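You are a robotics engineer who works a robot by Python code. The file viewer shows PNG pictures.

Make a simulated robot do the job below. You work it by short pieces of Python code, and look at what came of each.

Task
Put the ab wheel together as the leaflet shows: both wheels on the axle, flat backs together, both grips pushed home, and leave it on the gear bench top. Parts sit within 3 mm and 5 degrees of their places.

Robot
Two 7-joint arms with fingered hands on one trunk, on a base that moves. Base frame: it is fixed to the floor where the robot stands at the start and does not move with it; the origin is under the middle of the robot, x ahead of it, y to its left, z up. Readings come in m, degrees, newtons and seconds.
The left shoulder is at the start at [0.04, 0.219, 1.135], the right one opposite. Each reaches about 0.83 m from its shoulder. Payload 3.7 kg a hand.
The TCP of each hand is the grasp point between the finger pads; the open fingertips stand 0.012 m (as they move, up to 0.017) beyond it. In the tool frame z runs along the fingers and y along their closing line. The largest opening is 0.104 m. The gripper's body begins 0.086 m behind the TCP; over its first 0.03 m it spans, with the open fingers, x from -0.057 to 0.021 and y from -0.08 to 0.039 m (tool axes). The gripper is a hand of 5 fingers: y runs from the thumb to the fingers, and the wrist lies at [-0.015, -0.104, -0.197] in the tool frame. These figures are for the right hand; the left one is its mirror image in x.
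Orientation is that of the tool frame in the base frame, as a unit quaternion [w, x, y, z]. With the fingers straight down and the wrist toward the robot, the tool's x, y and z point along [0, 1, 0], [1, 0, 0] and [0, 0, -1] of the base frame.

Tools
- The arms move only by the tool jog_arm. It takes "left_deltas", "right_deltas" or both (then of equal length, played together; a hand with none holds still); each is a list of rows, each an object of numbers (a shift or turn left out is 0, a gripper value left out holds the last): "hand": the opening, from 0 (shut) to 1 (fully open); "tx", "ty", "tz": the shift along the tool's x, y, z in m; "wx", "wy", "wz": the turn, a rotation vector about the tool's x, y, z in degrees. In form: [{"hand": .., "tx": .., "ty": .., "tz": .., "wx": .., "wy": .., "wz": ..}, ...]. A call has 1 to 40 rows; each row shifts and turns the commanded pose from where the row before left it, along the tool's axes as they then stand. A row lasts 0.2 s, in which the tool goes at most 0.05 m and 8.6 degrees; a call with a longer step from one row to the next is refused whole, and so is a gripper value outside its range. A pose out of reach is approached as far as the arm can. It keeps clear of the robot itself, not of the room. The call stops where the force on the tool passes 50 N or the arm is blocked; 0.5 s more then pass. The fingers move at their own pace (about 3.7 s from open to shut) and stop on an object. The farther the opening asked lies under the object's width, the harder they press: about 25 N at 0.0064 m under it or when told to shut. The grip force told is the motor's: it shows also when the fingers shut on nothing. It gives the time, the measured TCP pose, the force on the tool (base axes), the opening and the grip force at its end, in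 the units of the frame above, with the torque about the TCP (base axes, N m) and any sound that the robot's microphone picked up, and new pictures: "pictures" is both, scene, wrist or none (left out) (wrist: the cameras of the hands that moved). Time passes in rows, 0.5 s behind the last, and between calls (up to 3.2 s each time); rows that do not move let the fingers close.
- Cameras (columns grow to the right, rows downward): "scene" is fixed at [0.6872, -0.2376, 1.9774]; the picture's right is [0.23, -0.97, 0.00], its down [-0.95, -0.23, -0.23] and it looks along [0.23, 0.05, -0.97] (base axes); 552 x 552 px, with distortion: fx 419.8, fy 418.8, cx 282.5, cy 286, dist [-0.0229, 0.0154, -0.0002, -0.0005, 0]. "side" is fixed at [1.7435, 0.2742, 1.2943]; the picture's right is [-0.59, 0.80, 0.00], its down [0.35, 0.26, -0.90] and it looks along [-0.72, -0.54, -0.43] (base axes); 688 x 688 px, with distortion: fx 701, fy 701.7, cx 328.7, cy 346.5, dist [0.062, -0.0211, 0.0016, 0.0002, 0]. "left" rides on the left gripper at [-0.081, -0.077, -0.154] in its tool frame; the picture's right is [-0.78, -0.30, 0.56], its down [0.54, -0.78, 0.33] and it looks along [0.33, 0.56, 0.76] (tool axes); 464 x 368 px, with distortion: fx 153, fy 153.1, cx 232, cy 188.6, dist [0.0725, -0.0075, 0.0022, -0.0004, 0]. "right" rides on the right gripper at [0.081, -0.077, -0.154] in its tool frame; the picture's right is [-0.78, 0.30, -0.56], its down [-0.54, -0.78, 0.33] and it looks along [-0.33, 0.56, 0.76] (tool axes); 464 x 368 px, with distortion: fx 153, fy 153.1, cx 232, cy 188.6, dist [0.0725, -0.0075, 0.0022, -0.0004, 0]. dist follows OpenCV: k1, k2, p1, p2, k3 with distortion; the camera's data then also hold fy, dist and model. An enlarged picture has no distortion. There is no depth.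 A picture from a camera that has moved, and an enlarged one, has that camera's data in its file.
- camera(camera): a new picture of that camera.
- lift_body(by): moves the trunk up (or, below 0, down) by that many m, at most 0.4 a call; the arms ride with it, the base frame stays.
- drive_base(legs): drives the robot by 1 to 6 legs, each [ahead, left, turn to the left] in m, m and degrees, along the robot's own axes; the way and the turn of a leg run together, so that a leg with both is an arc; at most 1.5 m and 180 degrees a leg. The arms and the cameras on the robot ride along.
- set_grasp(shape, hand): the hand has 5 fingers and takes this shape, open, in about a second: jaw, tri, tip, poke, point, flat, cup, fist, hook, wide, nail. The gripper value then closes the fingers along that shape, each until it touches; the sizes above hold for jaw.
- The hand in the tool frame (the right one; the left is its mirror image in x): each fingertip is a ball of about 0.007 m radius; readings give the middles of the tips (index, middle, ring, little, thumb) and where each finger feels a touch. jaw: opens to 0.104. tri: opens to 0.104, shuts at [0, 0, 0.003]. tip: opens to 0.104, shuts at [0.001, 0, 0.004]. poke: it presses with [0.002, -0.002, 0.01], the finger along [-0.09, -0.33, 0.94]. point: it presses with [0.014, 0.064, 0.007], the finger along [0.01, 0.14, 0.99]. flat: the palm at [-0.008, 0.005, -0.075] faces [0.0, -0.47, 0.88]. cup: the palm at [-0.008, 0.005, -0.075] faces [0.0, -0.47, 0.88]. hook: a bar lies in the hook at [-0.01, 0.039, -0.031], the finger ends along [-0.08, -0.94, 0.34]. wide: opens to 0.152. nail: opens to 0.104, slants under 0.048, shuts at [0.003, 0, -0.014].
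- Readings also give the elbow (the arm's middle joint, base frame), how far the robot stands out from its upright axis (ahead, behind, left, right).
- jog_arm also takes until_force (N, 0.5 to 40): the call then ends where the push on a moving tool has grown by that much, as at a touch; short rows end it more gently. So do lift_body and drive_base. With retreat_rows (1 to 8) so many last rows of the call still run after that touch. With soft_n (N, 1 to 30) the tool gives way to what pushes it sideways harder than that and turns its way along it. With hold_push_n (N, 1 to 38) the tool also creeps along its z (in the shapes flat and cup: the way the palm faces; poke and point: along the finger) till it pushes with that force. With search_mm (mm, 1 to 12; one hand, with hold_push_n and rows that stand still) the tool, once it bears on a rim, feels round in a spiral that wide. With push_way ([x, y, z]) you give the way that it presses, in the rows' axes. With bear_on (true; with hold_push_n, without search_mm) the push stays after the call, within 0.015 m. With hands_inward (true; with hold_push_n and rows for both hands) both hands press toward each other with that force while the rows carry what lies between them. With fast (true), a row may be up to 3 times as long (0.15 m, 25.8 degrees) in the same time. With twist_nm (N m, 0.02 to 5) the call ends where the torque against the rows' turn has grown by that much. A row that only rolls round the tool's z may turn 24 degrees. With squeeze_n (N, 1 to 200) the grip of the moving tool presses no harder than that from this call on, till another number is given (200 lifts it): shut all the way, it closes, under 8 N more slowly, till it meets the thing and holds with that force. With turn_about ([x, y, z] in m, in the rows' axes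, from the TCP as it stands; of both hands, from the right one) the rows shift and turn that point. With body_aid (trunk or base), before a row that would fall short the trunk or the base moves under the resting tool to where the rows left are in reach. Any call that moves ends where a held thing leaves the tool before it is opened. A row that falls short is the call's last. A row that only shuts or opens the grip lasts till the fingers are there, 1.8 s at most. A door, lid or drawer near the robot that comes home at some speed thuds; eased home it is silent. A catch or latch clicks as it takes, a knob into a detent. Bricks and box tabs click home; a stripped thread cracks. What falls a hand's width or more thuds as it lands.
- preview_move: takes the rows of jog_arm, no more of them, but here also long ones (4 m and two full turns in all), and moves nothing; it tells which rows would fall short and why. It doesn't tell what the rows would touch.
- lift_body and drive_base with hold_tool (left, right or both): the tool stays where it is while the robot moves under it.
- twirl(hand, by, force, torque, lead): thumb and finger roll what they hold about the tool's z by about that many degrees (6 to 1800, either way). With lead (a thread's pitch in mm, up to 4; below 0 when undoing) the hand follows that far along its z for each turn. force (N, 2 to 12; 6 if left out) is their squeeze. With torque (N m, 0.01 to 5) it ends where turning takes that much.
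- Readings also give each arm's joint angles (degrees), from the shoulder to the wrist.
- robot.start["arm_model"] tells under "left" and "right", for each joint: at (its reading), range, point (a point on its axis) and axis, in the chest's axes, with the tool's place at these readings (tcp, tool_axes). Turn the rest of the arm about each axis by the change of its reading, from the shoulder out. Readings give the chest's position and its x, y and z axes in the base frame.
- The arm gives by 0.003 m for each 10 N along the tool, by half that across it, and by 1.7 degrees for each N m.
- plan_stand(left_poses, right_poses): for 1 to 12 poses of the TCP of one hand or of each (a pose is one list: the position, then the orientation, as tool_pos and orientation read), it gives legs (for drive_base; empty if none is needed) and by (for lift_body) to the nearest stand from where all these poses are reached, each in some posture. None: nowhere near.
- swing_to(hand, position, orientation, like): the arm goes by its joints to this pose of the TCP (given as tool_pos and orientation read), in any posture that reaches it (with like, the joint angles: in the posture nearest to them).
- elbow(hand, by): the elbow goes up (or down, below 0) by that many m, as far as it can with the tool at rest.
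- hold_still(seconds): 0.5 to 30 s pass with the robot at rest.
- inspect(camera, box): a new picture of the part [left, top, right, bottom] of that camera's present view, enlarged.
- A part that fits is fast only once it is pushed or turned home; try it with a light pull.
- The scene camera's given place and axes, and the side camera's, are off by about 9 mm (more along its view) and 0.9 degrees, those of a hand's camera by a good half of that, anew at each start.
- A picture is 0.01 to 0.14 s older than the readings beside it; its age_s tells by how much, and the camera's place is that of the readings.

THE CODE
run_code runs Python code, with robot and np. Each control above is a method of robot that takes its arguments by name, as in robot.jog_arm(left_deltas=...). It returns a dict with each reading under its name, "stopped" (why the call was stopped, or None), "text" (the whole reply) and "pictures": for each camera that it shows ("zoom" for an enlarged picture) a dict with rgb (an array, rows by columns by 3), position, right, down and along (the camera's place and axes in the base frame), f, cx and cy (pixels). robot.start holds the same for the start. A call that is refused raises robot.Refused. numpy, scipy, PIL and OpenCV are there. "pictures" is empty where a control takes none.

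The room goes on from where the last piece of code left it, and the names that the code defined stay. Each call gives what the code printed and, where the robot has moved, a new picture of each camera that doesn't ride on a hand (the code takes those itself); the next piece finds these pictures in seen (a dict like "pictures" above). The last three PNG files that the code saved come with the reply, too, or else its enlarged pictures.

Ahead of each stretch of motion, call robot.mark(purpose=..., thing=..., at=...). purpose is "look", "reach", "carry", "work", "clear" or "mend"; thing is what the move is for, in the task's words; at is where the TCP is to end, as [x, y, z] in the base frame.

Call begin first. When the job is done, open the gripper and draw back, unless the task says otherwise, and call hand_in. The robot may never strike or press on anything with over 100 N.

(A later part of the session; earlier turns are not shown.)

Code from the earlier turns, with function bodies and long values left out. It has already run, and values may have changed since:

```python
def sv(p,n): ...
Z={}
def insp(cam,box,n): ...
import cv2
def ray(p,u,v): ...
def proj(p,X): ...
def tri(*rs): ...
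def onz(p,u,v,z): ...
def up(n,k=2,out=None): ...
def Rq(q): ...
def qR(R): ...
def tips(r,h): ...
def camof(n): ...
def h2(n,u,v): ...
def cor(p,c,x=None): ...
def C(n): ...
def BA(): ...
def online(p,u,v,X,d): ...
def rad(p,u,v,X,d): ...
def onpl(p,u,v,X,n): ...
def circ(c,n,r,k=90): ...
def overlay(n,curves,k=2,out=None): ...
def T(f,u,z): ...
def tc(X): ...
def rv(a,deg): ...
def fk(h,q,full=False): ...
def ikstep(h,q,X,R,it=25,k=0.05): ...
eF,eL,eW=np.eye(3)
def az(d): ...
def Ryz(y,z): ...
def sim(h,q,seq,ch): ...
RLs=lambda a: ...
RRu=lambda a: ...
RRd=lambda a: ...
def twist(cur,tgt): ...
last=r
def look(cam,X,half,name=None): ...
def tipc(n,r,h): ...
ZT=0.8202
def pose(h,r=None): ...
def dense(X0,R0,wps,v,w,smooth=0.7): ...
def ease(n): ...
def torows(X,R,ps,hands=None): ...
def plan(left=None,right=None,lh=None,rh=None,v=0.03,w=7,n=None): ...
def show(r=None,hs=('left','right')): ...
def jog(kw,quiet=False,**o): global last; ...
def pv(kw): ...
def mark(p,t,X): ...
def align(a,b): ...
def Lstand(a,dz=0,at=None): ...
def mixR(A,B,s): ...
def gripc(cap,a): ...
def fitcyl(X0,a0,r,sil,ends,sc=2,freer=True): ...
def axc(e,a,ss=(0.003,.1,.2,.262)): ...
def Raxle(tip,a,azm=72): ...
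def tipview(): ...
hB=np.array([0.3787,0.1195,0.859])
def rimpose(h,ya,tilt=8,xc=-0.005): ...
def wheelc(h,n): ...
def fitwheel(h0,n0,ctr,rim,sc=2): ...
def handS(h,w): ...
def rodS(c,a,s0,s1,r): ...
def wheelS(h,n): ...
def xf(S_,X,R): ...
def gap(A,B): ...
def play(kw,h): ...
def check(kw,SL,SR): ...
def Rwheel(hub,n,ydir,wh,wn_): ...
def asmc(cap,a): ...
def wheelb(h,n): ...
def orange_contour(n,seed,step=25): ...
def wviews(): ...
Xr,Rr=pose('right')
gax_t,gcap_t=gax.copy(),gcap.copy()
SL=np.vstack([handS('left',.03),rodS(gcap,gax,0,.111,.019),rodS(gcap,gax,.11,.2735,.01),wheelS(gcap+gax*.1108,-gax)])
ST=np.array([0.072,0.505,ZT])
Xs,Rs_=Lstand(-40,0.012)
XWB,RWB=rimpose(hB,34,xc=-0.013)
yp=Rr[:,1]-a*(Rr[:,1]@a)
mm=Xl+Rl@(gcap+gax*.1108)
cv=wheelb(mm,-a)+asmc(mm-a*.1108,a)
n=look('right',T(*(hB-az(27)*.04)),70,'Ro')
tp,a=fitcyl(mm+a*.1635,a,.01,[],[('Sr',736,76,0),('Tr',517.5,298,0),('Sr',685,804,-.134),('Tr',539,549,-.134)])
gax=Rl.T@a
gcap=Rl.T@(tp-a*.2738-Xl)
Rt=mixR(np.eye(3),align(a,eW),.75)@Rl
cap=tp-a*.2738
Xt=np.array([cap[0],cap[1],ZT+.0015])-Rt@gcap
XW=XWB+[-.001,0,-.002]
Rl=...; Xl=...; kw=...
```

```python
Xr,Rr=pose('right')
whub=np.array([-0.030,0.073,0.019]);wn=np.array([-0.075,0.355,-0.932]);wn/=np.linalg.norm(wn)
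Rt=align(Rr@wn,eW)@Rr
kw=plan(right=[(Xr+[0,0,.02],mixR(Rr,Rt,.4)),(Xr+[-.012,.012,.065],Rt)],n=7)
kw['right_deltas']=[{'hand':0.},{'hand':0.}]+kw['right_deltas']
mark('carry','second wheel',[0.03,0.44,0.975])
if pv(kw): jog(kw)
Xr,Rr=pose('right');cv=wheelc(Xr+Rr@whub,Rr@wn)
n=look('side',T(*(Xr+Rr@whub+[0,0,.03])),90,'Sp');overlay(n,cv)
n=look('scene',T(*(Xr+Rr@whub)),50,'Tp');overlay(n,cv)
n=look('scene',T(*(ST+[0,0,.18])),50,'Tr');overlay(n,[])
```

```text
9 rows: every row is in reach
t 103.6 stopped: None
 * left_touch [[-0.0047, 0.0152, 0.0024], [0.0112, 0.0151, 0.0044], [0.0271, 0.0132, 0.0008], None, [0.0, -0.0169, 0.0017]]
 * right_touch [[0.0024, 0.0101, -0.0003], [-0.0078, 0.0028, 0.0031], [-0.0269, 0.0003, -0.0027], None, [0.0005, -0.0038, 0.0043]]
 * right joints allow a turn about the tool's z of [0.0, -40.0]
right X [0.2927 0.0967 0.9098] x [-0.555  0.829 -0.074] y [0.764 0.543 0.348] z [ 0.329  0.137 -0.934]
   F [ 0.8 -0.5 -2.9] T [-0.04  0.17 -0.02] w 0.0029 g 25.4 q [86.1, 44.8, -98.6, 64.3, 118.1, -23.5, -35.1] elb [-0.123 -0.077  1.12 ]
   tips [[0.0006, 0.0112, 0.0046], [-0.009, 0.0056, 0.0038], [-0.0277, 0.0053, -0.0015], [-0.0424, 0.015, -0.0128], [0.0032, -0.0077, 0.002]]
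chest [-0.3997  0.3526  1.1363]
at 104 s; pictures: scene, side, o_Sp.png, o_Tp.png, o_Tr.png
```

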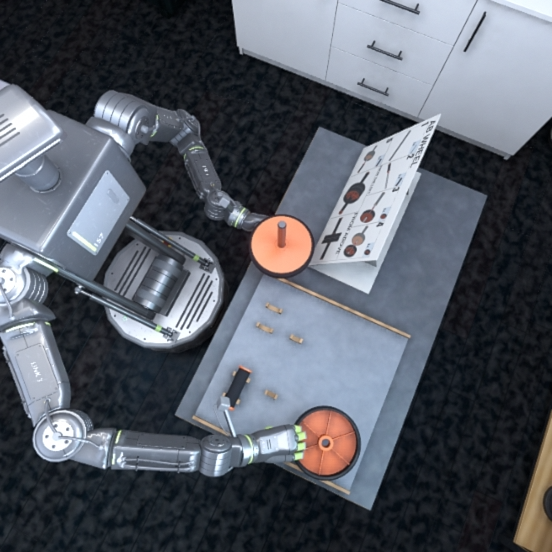

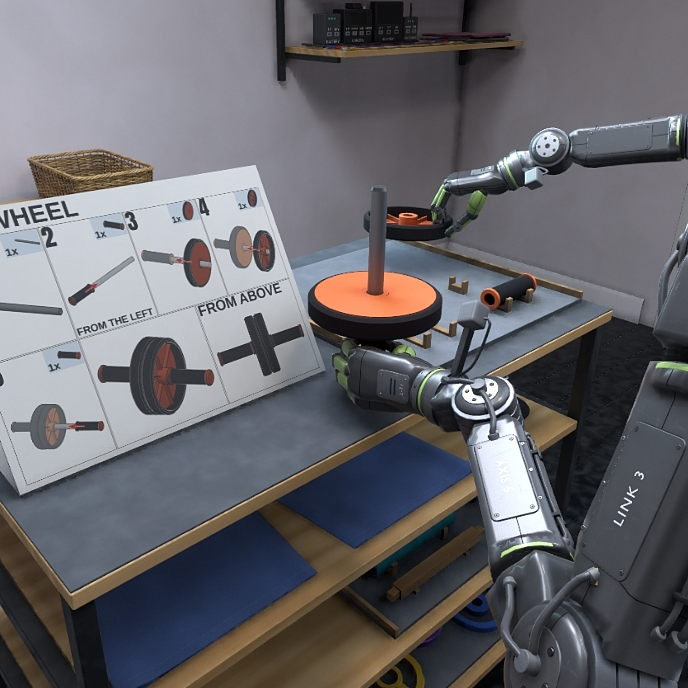

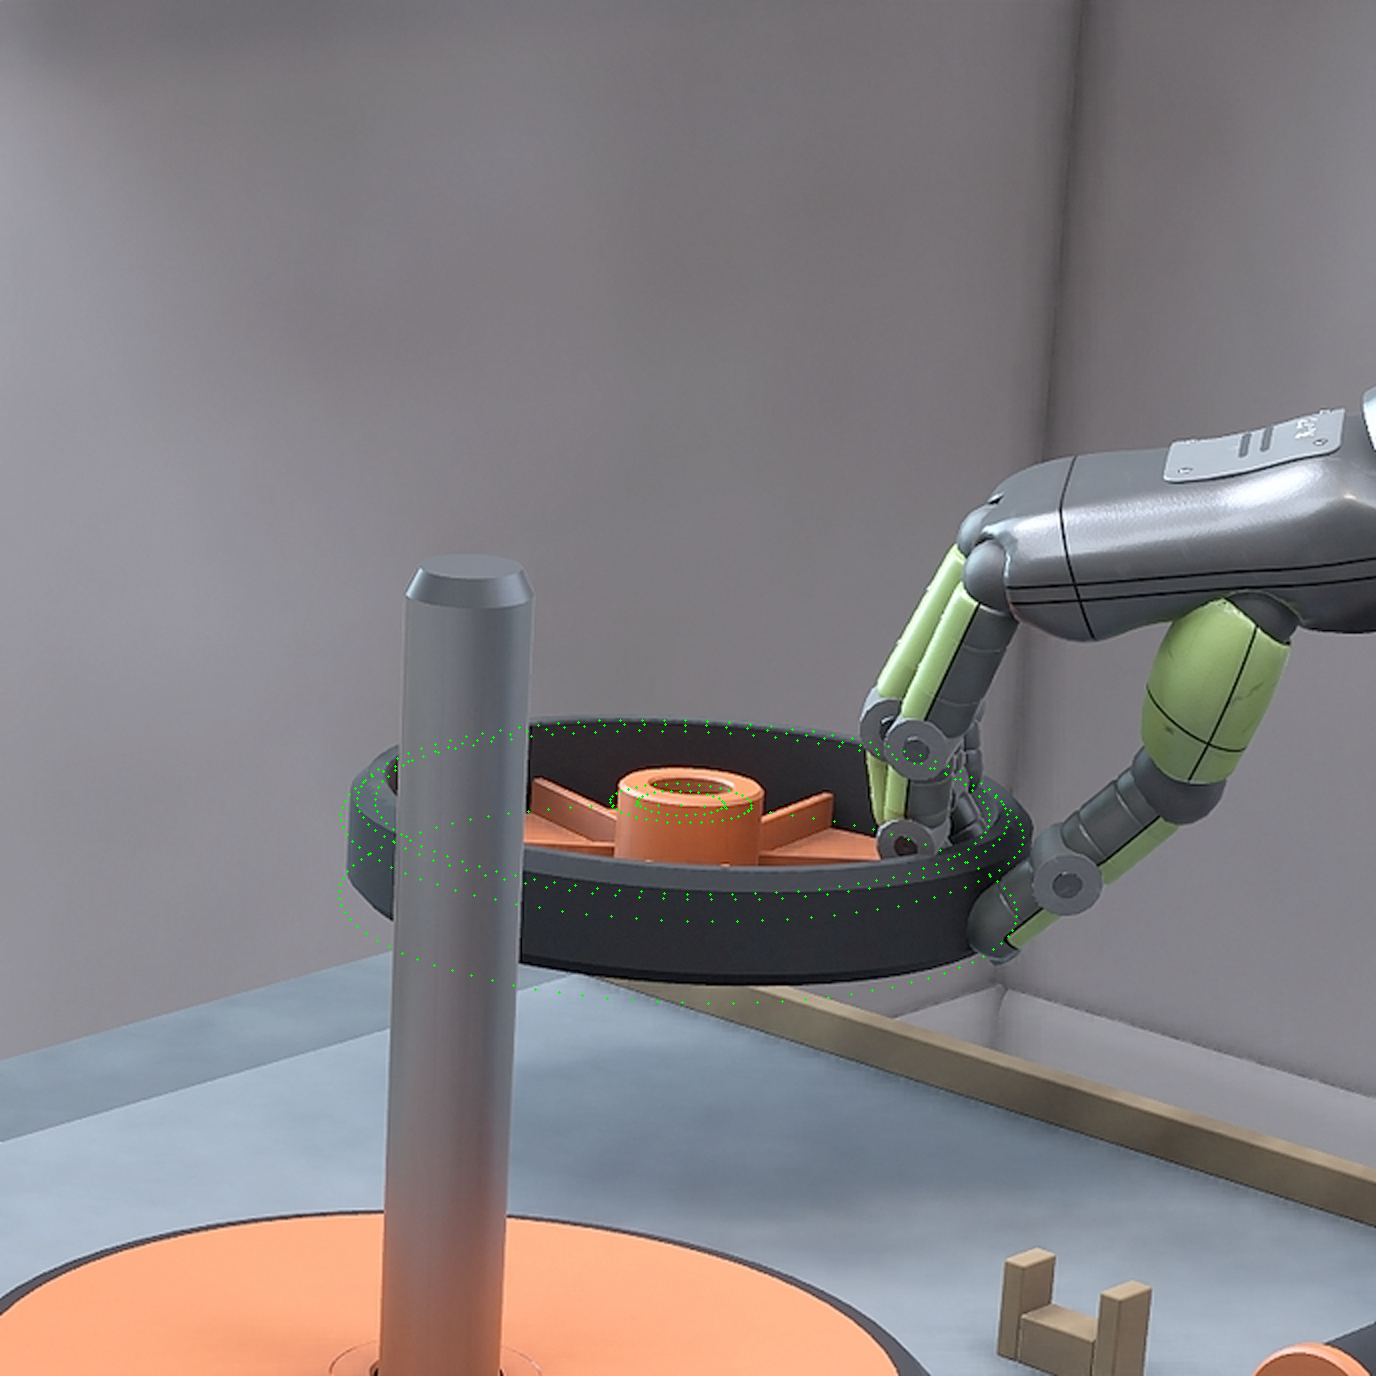

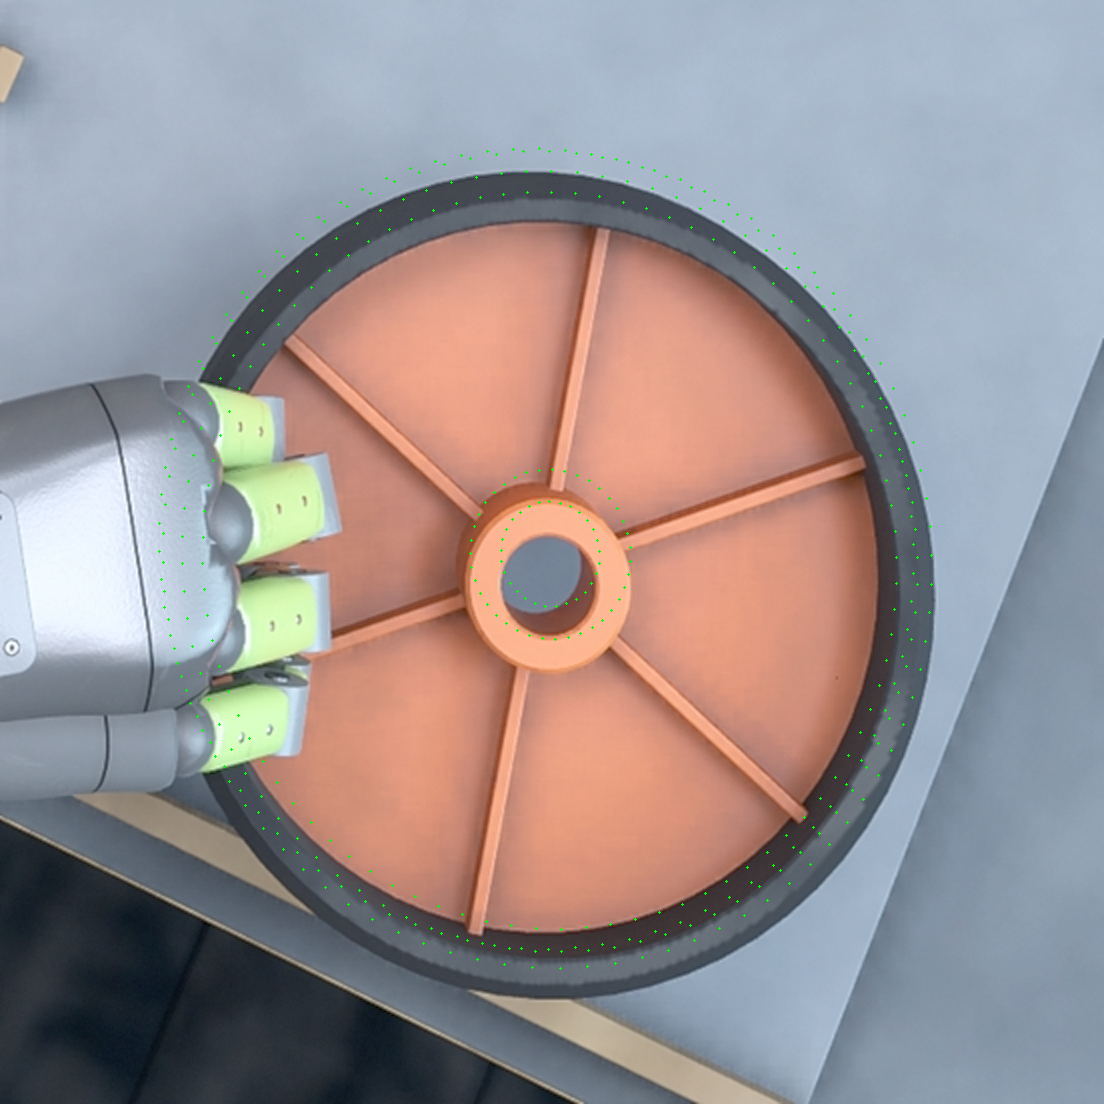

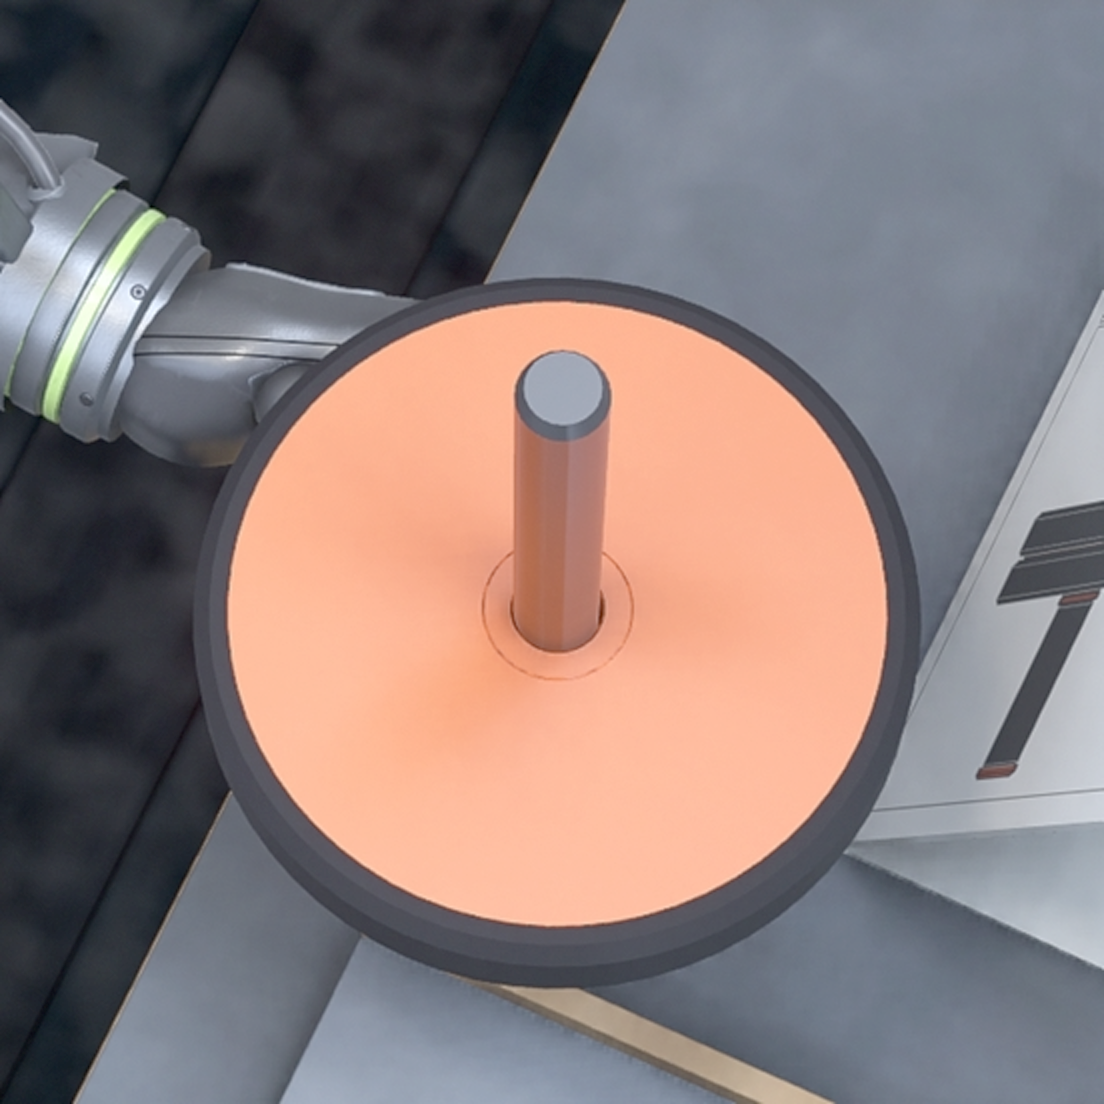

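```python
h,wnn=fitwheel(Xr+Rr@whub,Rr@wn,[('Sp',691,786,0),('Tp',548.5,585,0)],[('Sp',700,893,.0845,.0045),('Sp',900,887,.0845,.0045),('Sp',349,797,.0845,.0045),('Sp',700,974,.0845,.0245),('Sp',650,717,.0805,.0005),('Tp',934,590,.0845,.0045),('Tp',550,998,.0845,.0045)])
whub=Rr.T@(h-Xr);wn=Rr.T@wnn;print(whub,wn)
Xl,Rl=pose('left')
tp,a=fitcyl(ST+[0,0,.2738],eW,.0099,[('Sp',380,1370),('Sp',501,1370)],[('Sp',470,566,0),('Tr',562.5,388,0),('Tr',558,609,-.134)])
gax=Rl.T@a;gcap=Rl.T@(tp-a*.2738-Xl);print(gax,gcap)
SL=np.vstack([handS('left',.03),rodS(gcap,gax,0,.111,.019),rodS(gcap,gax,.11,.2735,.01),wheelS(gcap+gax*.1108,-gax)])
for ya in (60,75,90):
    Xe,Re=Rwheel(tp-a*.105,a,az(ya),whub,wn);print(ya,gap(xf(handS('left',.03),Xl,Rl),xf(handS('right',.03),Xe,Re)))
Xt,Rt=Rwheel(tp+a*.041,a,az(78),whub,wn)
kw=plan(right=[([.22,.20,1.04],mixR(Rr,Rt,.35)),([.11,.33,1.145],mixR(Rr,Rt,.8)),(Xt+[.015,-.02,.015],mixR(Rr,Rt,.98)),(Xt,Rt)],v=.024)
check(kw,SL,np.vstack([handS('right',.005),wheelS(whub,wn)]));pv(kw)
```

```text
wheel [0.3735 0.1082 0.922 ] [ 0.0125 -0.0403  0.9991] [-0.1  0.6  0.3  0.1  0.2  0.3  0.8 -0.2 -0.4  0.1  0.3]
[-0.0363  0.0722  0.0168] [-0.1142  0.3357 -0.935 ]
fit [0.0725 0.5054 1.0945] [-0.001  0.001  1.   ] r 0.0099 res [-0.1  0.1  0.  -0.1  0.5 -0.4  0.4  0.2  0.1 -0.1 -0. ]
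[-0.9851  0.0333 -0.1689] [ 0.0653 -0.0059  0.0099]
60 0.0672558887285444
75 0.07462824703462695
90 0.0818626647144983
gap [302 300 298 284 267 251 235 220 207 194 184 176 172 158 138 118  99  79  60  43  31  29  26  22  19  19]
leaf [50 50 50 50 50 50 50 50 50 50 50 50 50 50 50 50 50 50 50 50 50 50 50 50 50 50]
zl [813 813 813 813 813 813 813 813 813 813 813 813 813 813 813 813 813 813 813 813 813 813 813 813 813 813]
zr [ 894  903  918  936  953  970  986 1002 1016 1031 1047 1063 1079 1094 1108 1118 1126 1129 1129 1128 1127 1125 1123 1117 1109 1107]
26 rows: every row is in reach
at 104 s; pictures: scene, side
```

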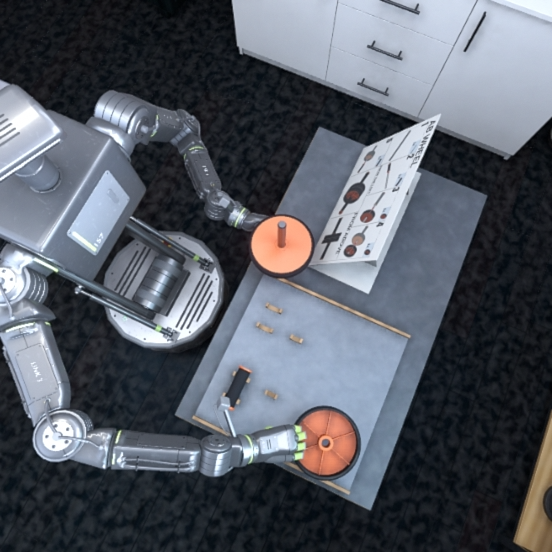

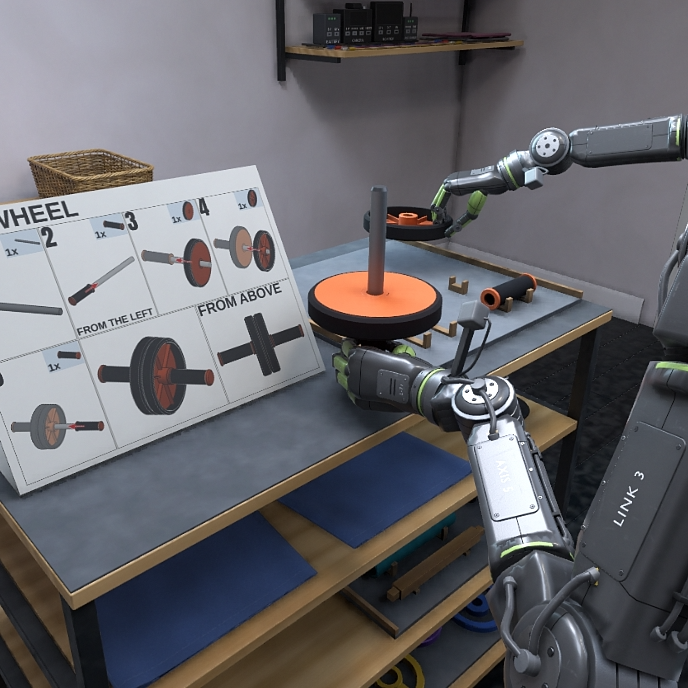

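```python
mark('carry','second wheel',Xt);jog(kw)
Xr,Rr=pose('right');h=Xr+Rr@whub;wnn=Rr@wn
def w2views():
    cv=wheelc(h,wnn)+axc(tp,-a,(.0042,.05))
    n=look('side',T(*(tp)),90,'Sr');overlay(n,cv)
    n=look('scene',T(*(tp+a*.02)),55,'Tr');overlay(n,cv)
w2views()
```

```text
t 109.2 stopped: None
 * left_touch [[-0.0051, 0.0149, 0.002], [0.011, 0.0139, 0.0038], [0.0272, 0.0134, 0.0016], None, [-0.0002, -0.0174, 0.0013]]
 * right_touch [[0.0067, 0.0049, 0.0027], [-0.0072, 0.0023, 0.0024], [-0.0279, 0.0041, -0.002], None, [-0.002, -0.0071, 0.0038]]
 * right joints allow a turn about the tool's z of [10.0, -170.0]
right X [0.0193 0.4427 1.1228] x [-0.967  0.224 -0.126] y [0.17  0.926 0.336] z [ 0.192  0.304 -0.933]
   F [-0.2  0.5 -1.6] T [-0.16  0.04  0.02] w 0.0026 g 24.7 q [121.3, 28.0, -100.9, 107.5, 111.2, -29.5, -1.2] elb [-0.113  0.004  1.282]
   tips [[0.0055, 0.0091, 0.004], [-0.0083, 0.0053, 0.0043], [-0.0279, 0.0075, -0.0011], [-0.0424, 0.015, -0.0128], [-0.0013, -0.0109, 0.0026]]
chest [-0.3997  0.354   1.1356]
at 109 s; pictures: scene, side, o_Sr.png, o_Tr.png
```

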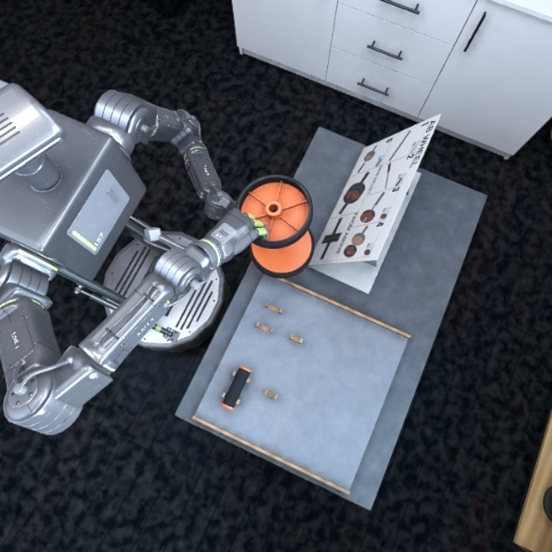

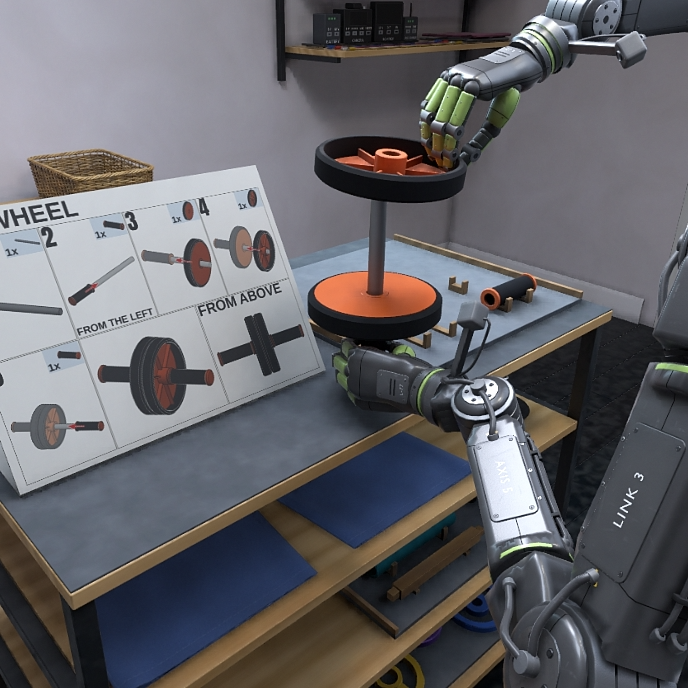

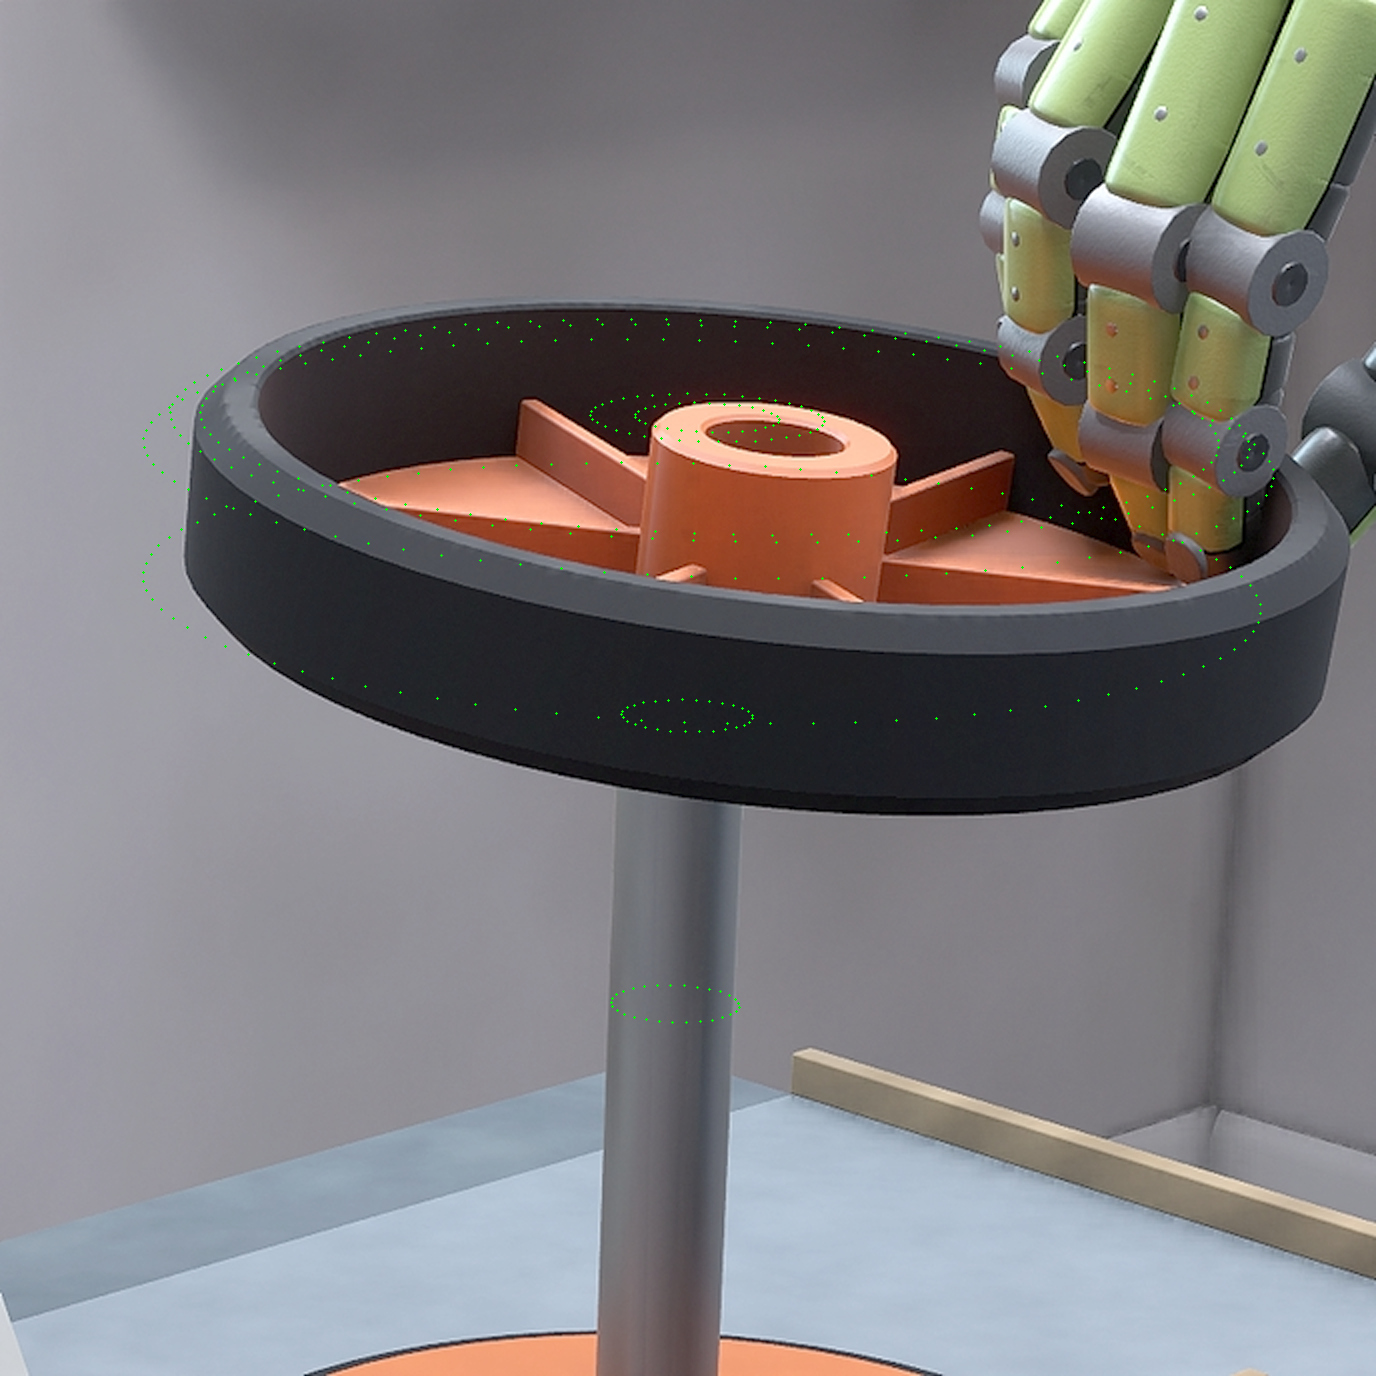

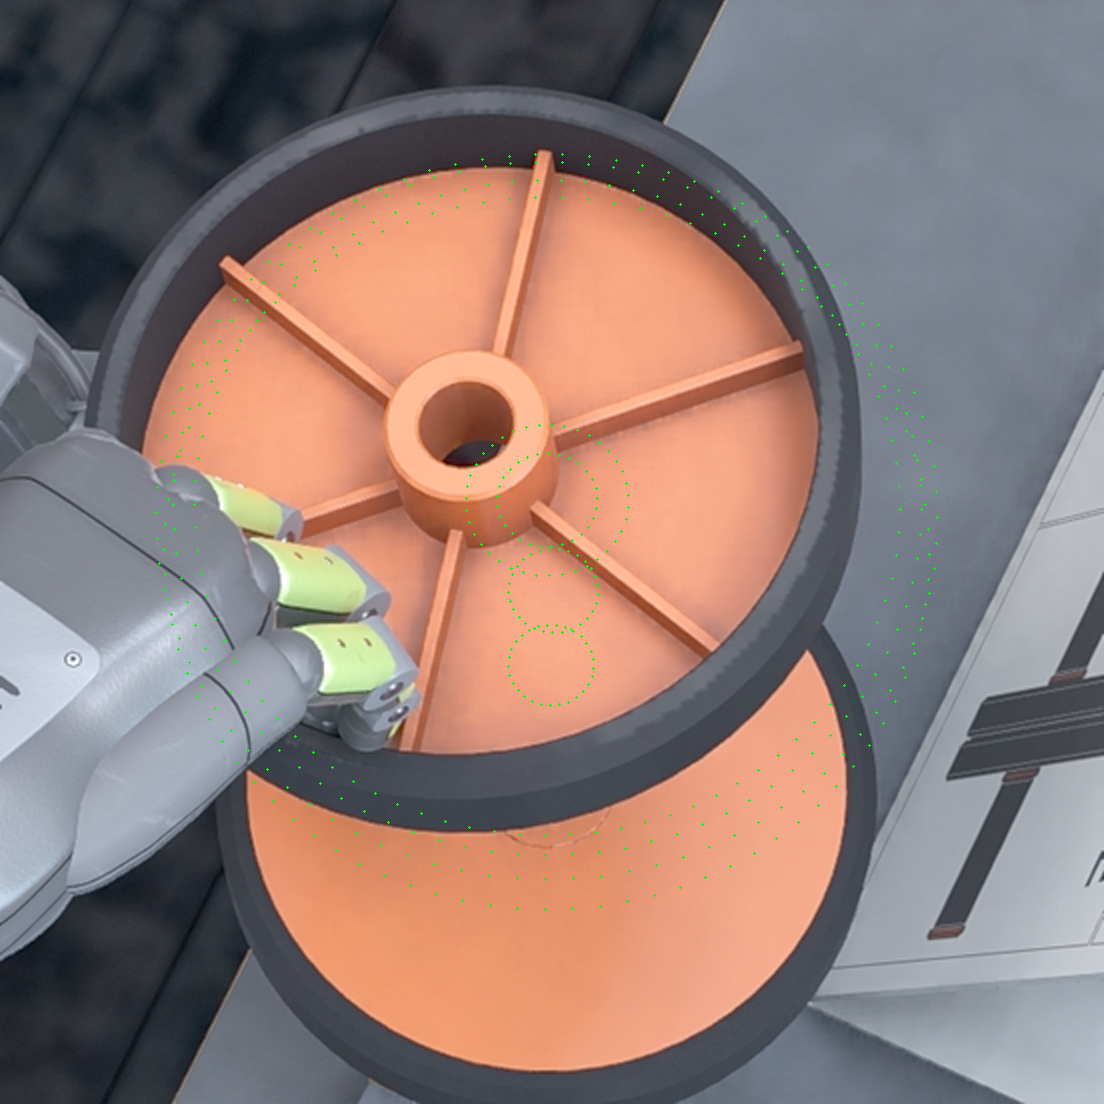

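```python
h,wnn=fitwheel(h,wnn,[('Sr',775,436,0),('Tr',466.5,423,0)],[('Sr',600,617,.0845,.0045),('Sr',1000,654,.0845,.0045),('Sr',194,425,.0845,.0045),('Sr',1350,545,.0845,.0045),('Sr',900,798,.0845,.0245),('Sr',600,297,.0805,.0005),('Tr',861,440,.0845,.0045),('Tr',460,832,.0845,.0245),('Tr',490,86,.0845,.0045)])
whub=Rr.T@(h-Xr);wn=Rr.T@wnn;print(whub,wn)
tp=tp+np.array([.0004,.0004,0])
Rt=align(wnn,a)@Rr;Xt=tp+a*.036-Rt@whub
kw=plan(right=[(Xt,Rt)],n=7)
if pv(kw): jog(kw)
Xr,Rr=pose('right');h=Xr+Rr@whub;wnn=Rr@wn
w2views()
p=robot.camera(camera='left')['pictures']['left'];sv(p,'left.png')
```

```text
wheel [0.0474 0.5151 1.1373] [-0.106  -0.005   0.9944] [ 0.4  0.5  0.9 -0.1  0.1  0.1  0.6 -0.1  0.2 -0.2 -0.1  0.4  0.1]
[-0.0128  0.0768  0.0138] [-0.024   0.3116 -0.9499]
7 rows: every row is in reach
t 110.9 stopped: None
 * left_touch [[-0.0055, 0.0151, 0.0021], [0.0115, 0.0144, 0.0043], [0.0275, 0.0127, 0.0012], None, [-0.0002, -0.0167, 0.0021]]
 * right_touch [[0.0084, 0.0066, 0.0036], [-0.0101, 0.0013, 0.0018], [-0.0269, 0.0023, -0.0032], None, [-0.001, -0.0064, 0.0041]]
 * right joints allow a turn about the tool's z of [140.0, -140.0]
right X [0.0449 0.4349 1.1178] x [-0.974  0.226 -0.027] y [0.207 0.928 0.31 ] z [ 0.095  0.296 -0.95 ]
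   F [-0.1  0.2 -1.3] T [-0.12  0.04  0.02] w 0.002 g 25.1 q [114.6, 27.5, -95.9, 99.0, 119.3, -37.5, -10.3] elb [-0.095  0.005  1.253]
   tips [[0.0064, 0.0121, 0.0035], [-0.011, 0.0046, 0.0043], [-0.0269, 0.0059, -0.0015], [-0.0424, 0.015, -0.0128], [0.0012, -0.0094, 0.003]]
chest [-0.3997  0.3539  1.1356]
at 111 s; pictures: scene, side, o_Sr.png, o_Tr.png, left.png
```

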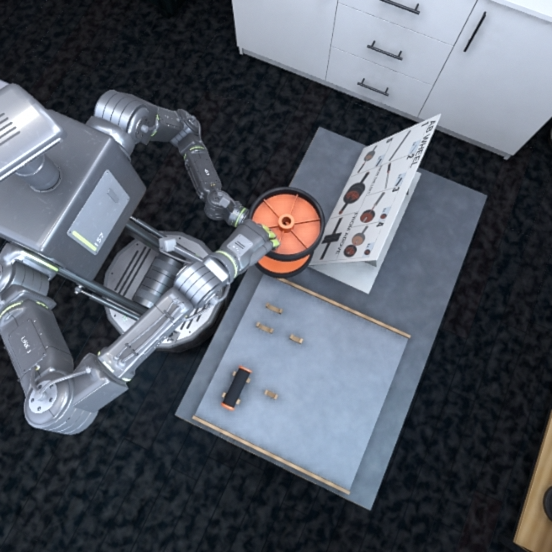

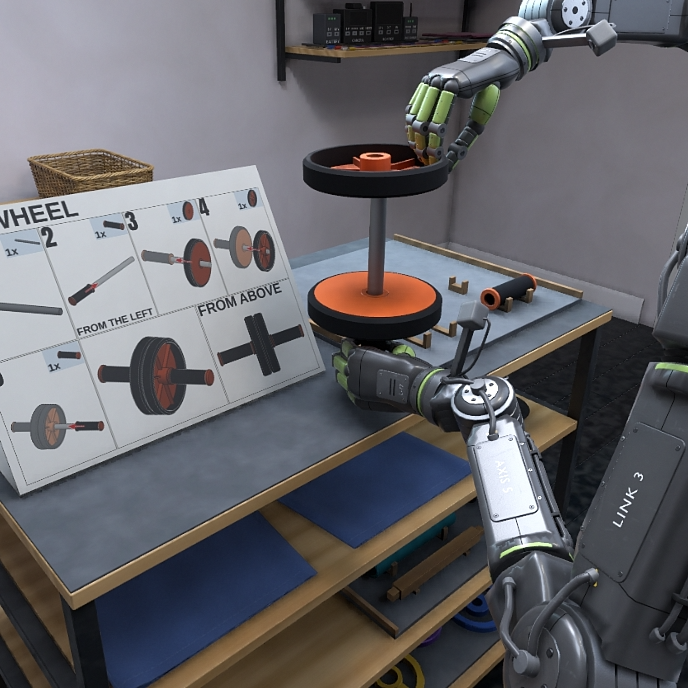

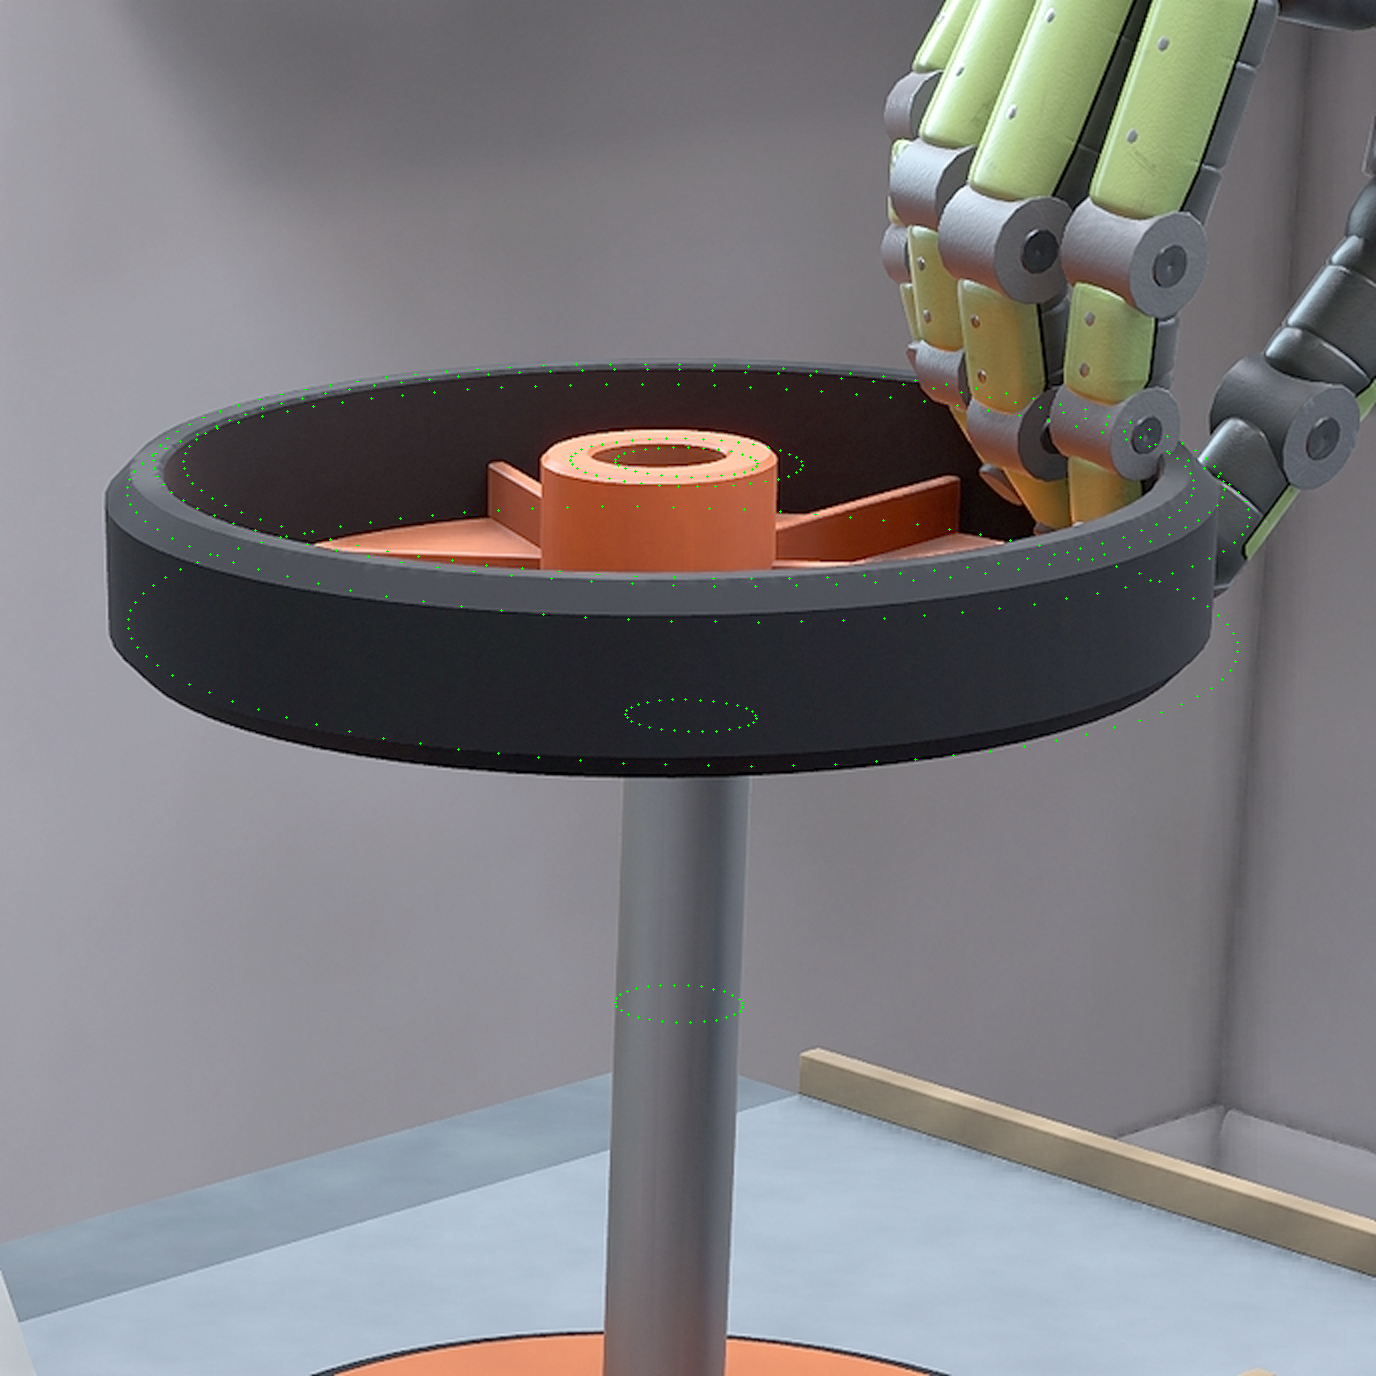

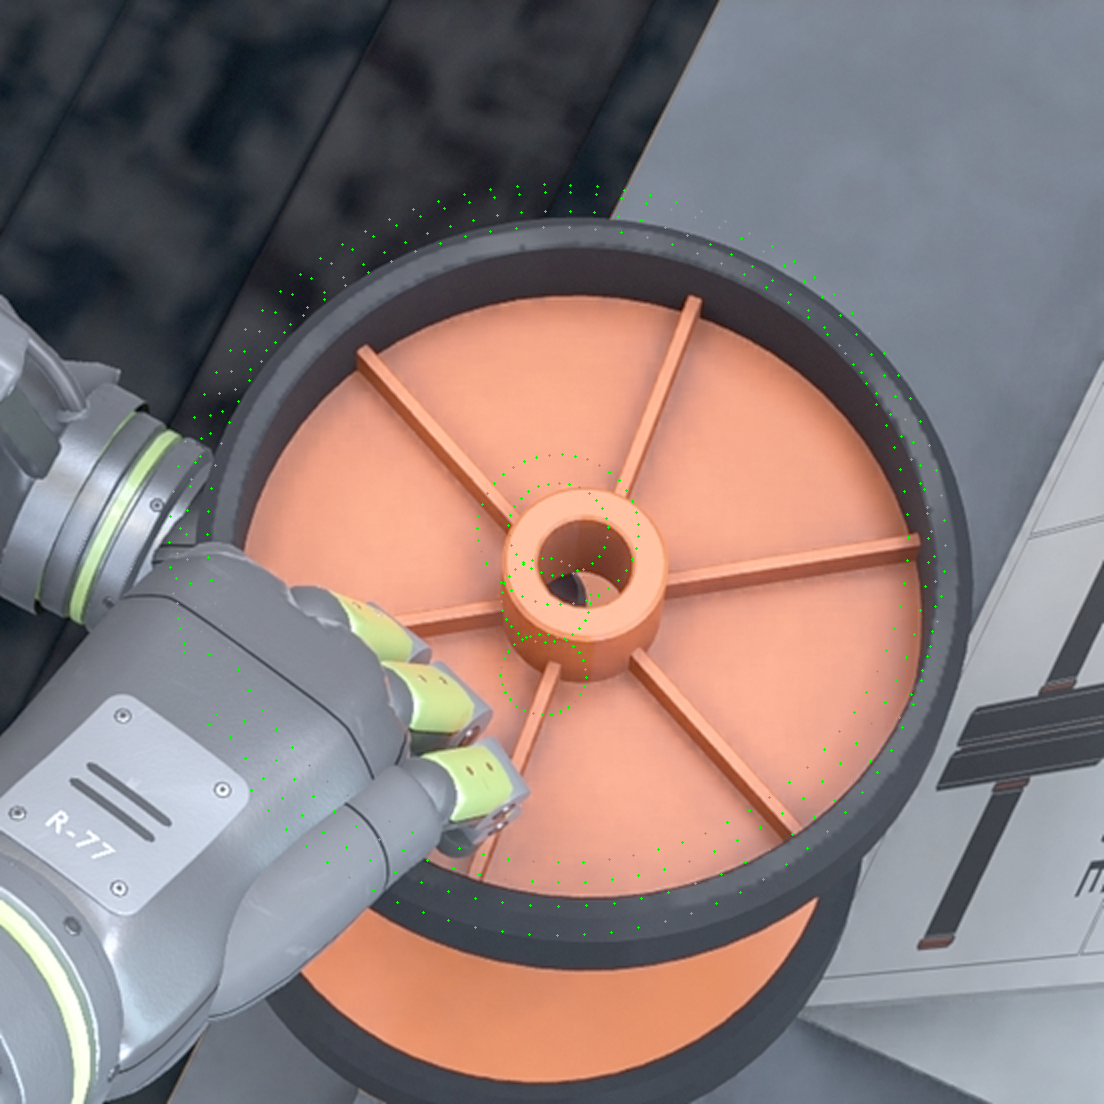

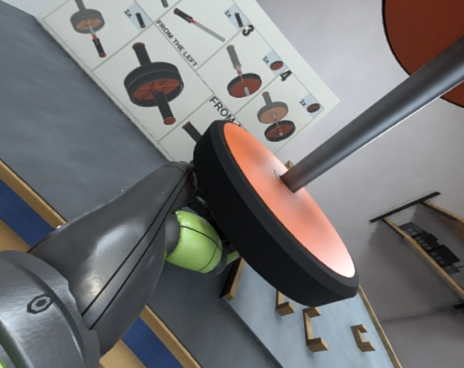

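```python
def big(n): return cv2.resize(np.asarray(Z[n]['rgb']).astype('uint8'),None,fx=2,fy=2,interpolation=cv2.INTER_CUBIC)
TPL={'Tr':(big('Tr')[563-75:563+76,585-85:585+86].copy(),85,75),'Sr':(big('Sr')[453-30:453+61,658-125:658+126].copy(),125,30)}
def track(n):
    t,ox,oy=TPL[n];mk=np.ones(t.shape,'uint8')
    if n=='Tr': cv2.circle(mk,(ox,oy),42,(0,0,0),-1)
    r=cv2.matchTemplate(big(n),t,cv2.TM_SQDIFF,mask=mk);_,_,loc,_=cv2.minMaxLoc(r);return loc[0]+ox,loc[1]+oy
def hubnow():
    look('side',T(*(tp)),90,'Sr');look('scene',T(*(tp+a*.02)),55,'Tr')
    s,t=track('Sr'),track('Tr');X,e=tri(ray(C('Sr'),*h2('',*s)[1:]),ray(C('Tr'),*h2('',*t)[1:]))
    return tc(X)
print(hubnow()-tp)
for i in range(4):
    last=robot.hold_still(seconds=0.5);print(last['time_s'],hubnow()-tp,last['right_finger_force'],last['right_fingertips'])
```

```text
[ 0.0106 -0.0025  0.0335]
111.4 [ 0.01   -0.0021  0.0334] 24.9 [[0.007, 0.0098, 0.004], [-0.0124, 0.0056, 0.0047], [-0.0269, 0.0059, -0.0015], [-0.0424, 0.015, -0.0128], [0.0012, -0.0094, 0.003]]
111.9 [ 0.0106 -0.0026  0.0339] 24.8 [[0.0075, 0.0098, 0.0036], [-0.0129, 0.0043, 0.0026], [-0.0269, 0.0059, -0.0015], [-0.0424, 0.015, -0.0128], [0.0012, -0.0094, 0.003]]
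112.4 [ 0.0099 -0.002   0.0337] 25.3 [[0.0075, 0.0098, 0.0036], [-0.012, 0.0056, 0.0036], [-0.0269, 0.0059, -0.0015], [-0.0424, 0.015, -0.0128], [0.0012, -0.0094, 0.003]]
113.0 [ 0.0106 -0.0026  0.0339] 25.2 [[0.0075, 0.0098, 0.0036], [-0.0138, 0.0056, 0.0029], [-0.0269, 0.0059, -0.0015], [-0.0424, 0.015, -0.0128], [0.0004, -0.0097, 0.0033]]
at 113 s; pictures: scene, side, 307_zoom.png, 310_zoom.png, 312_zoom.png
```

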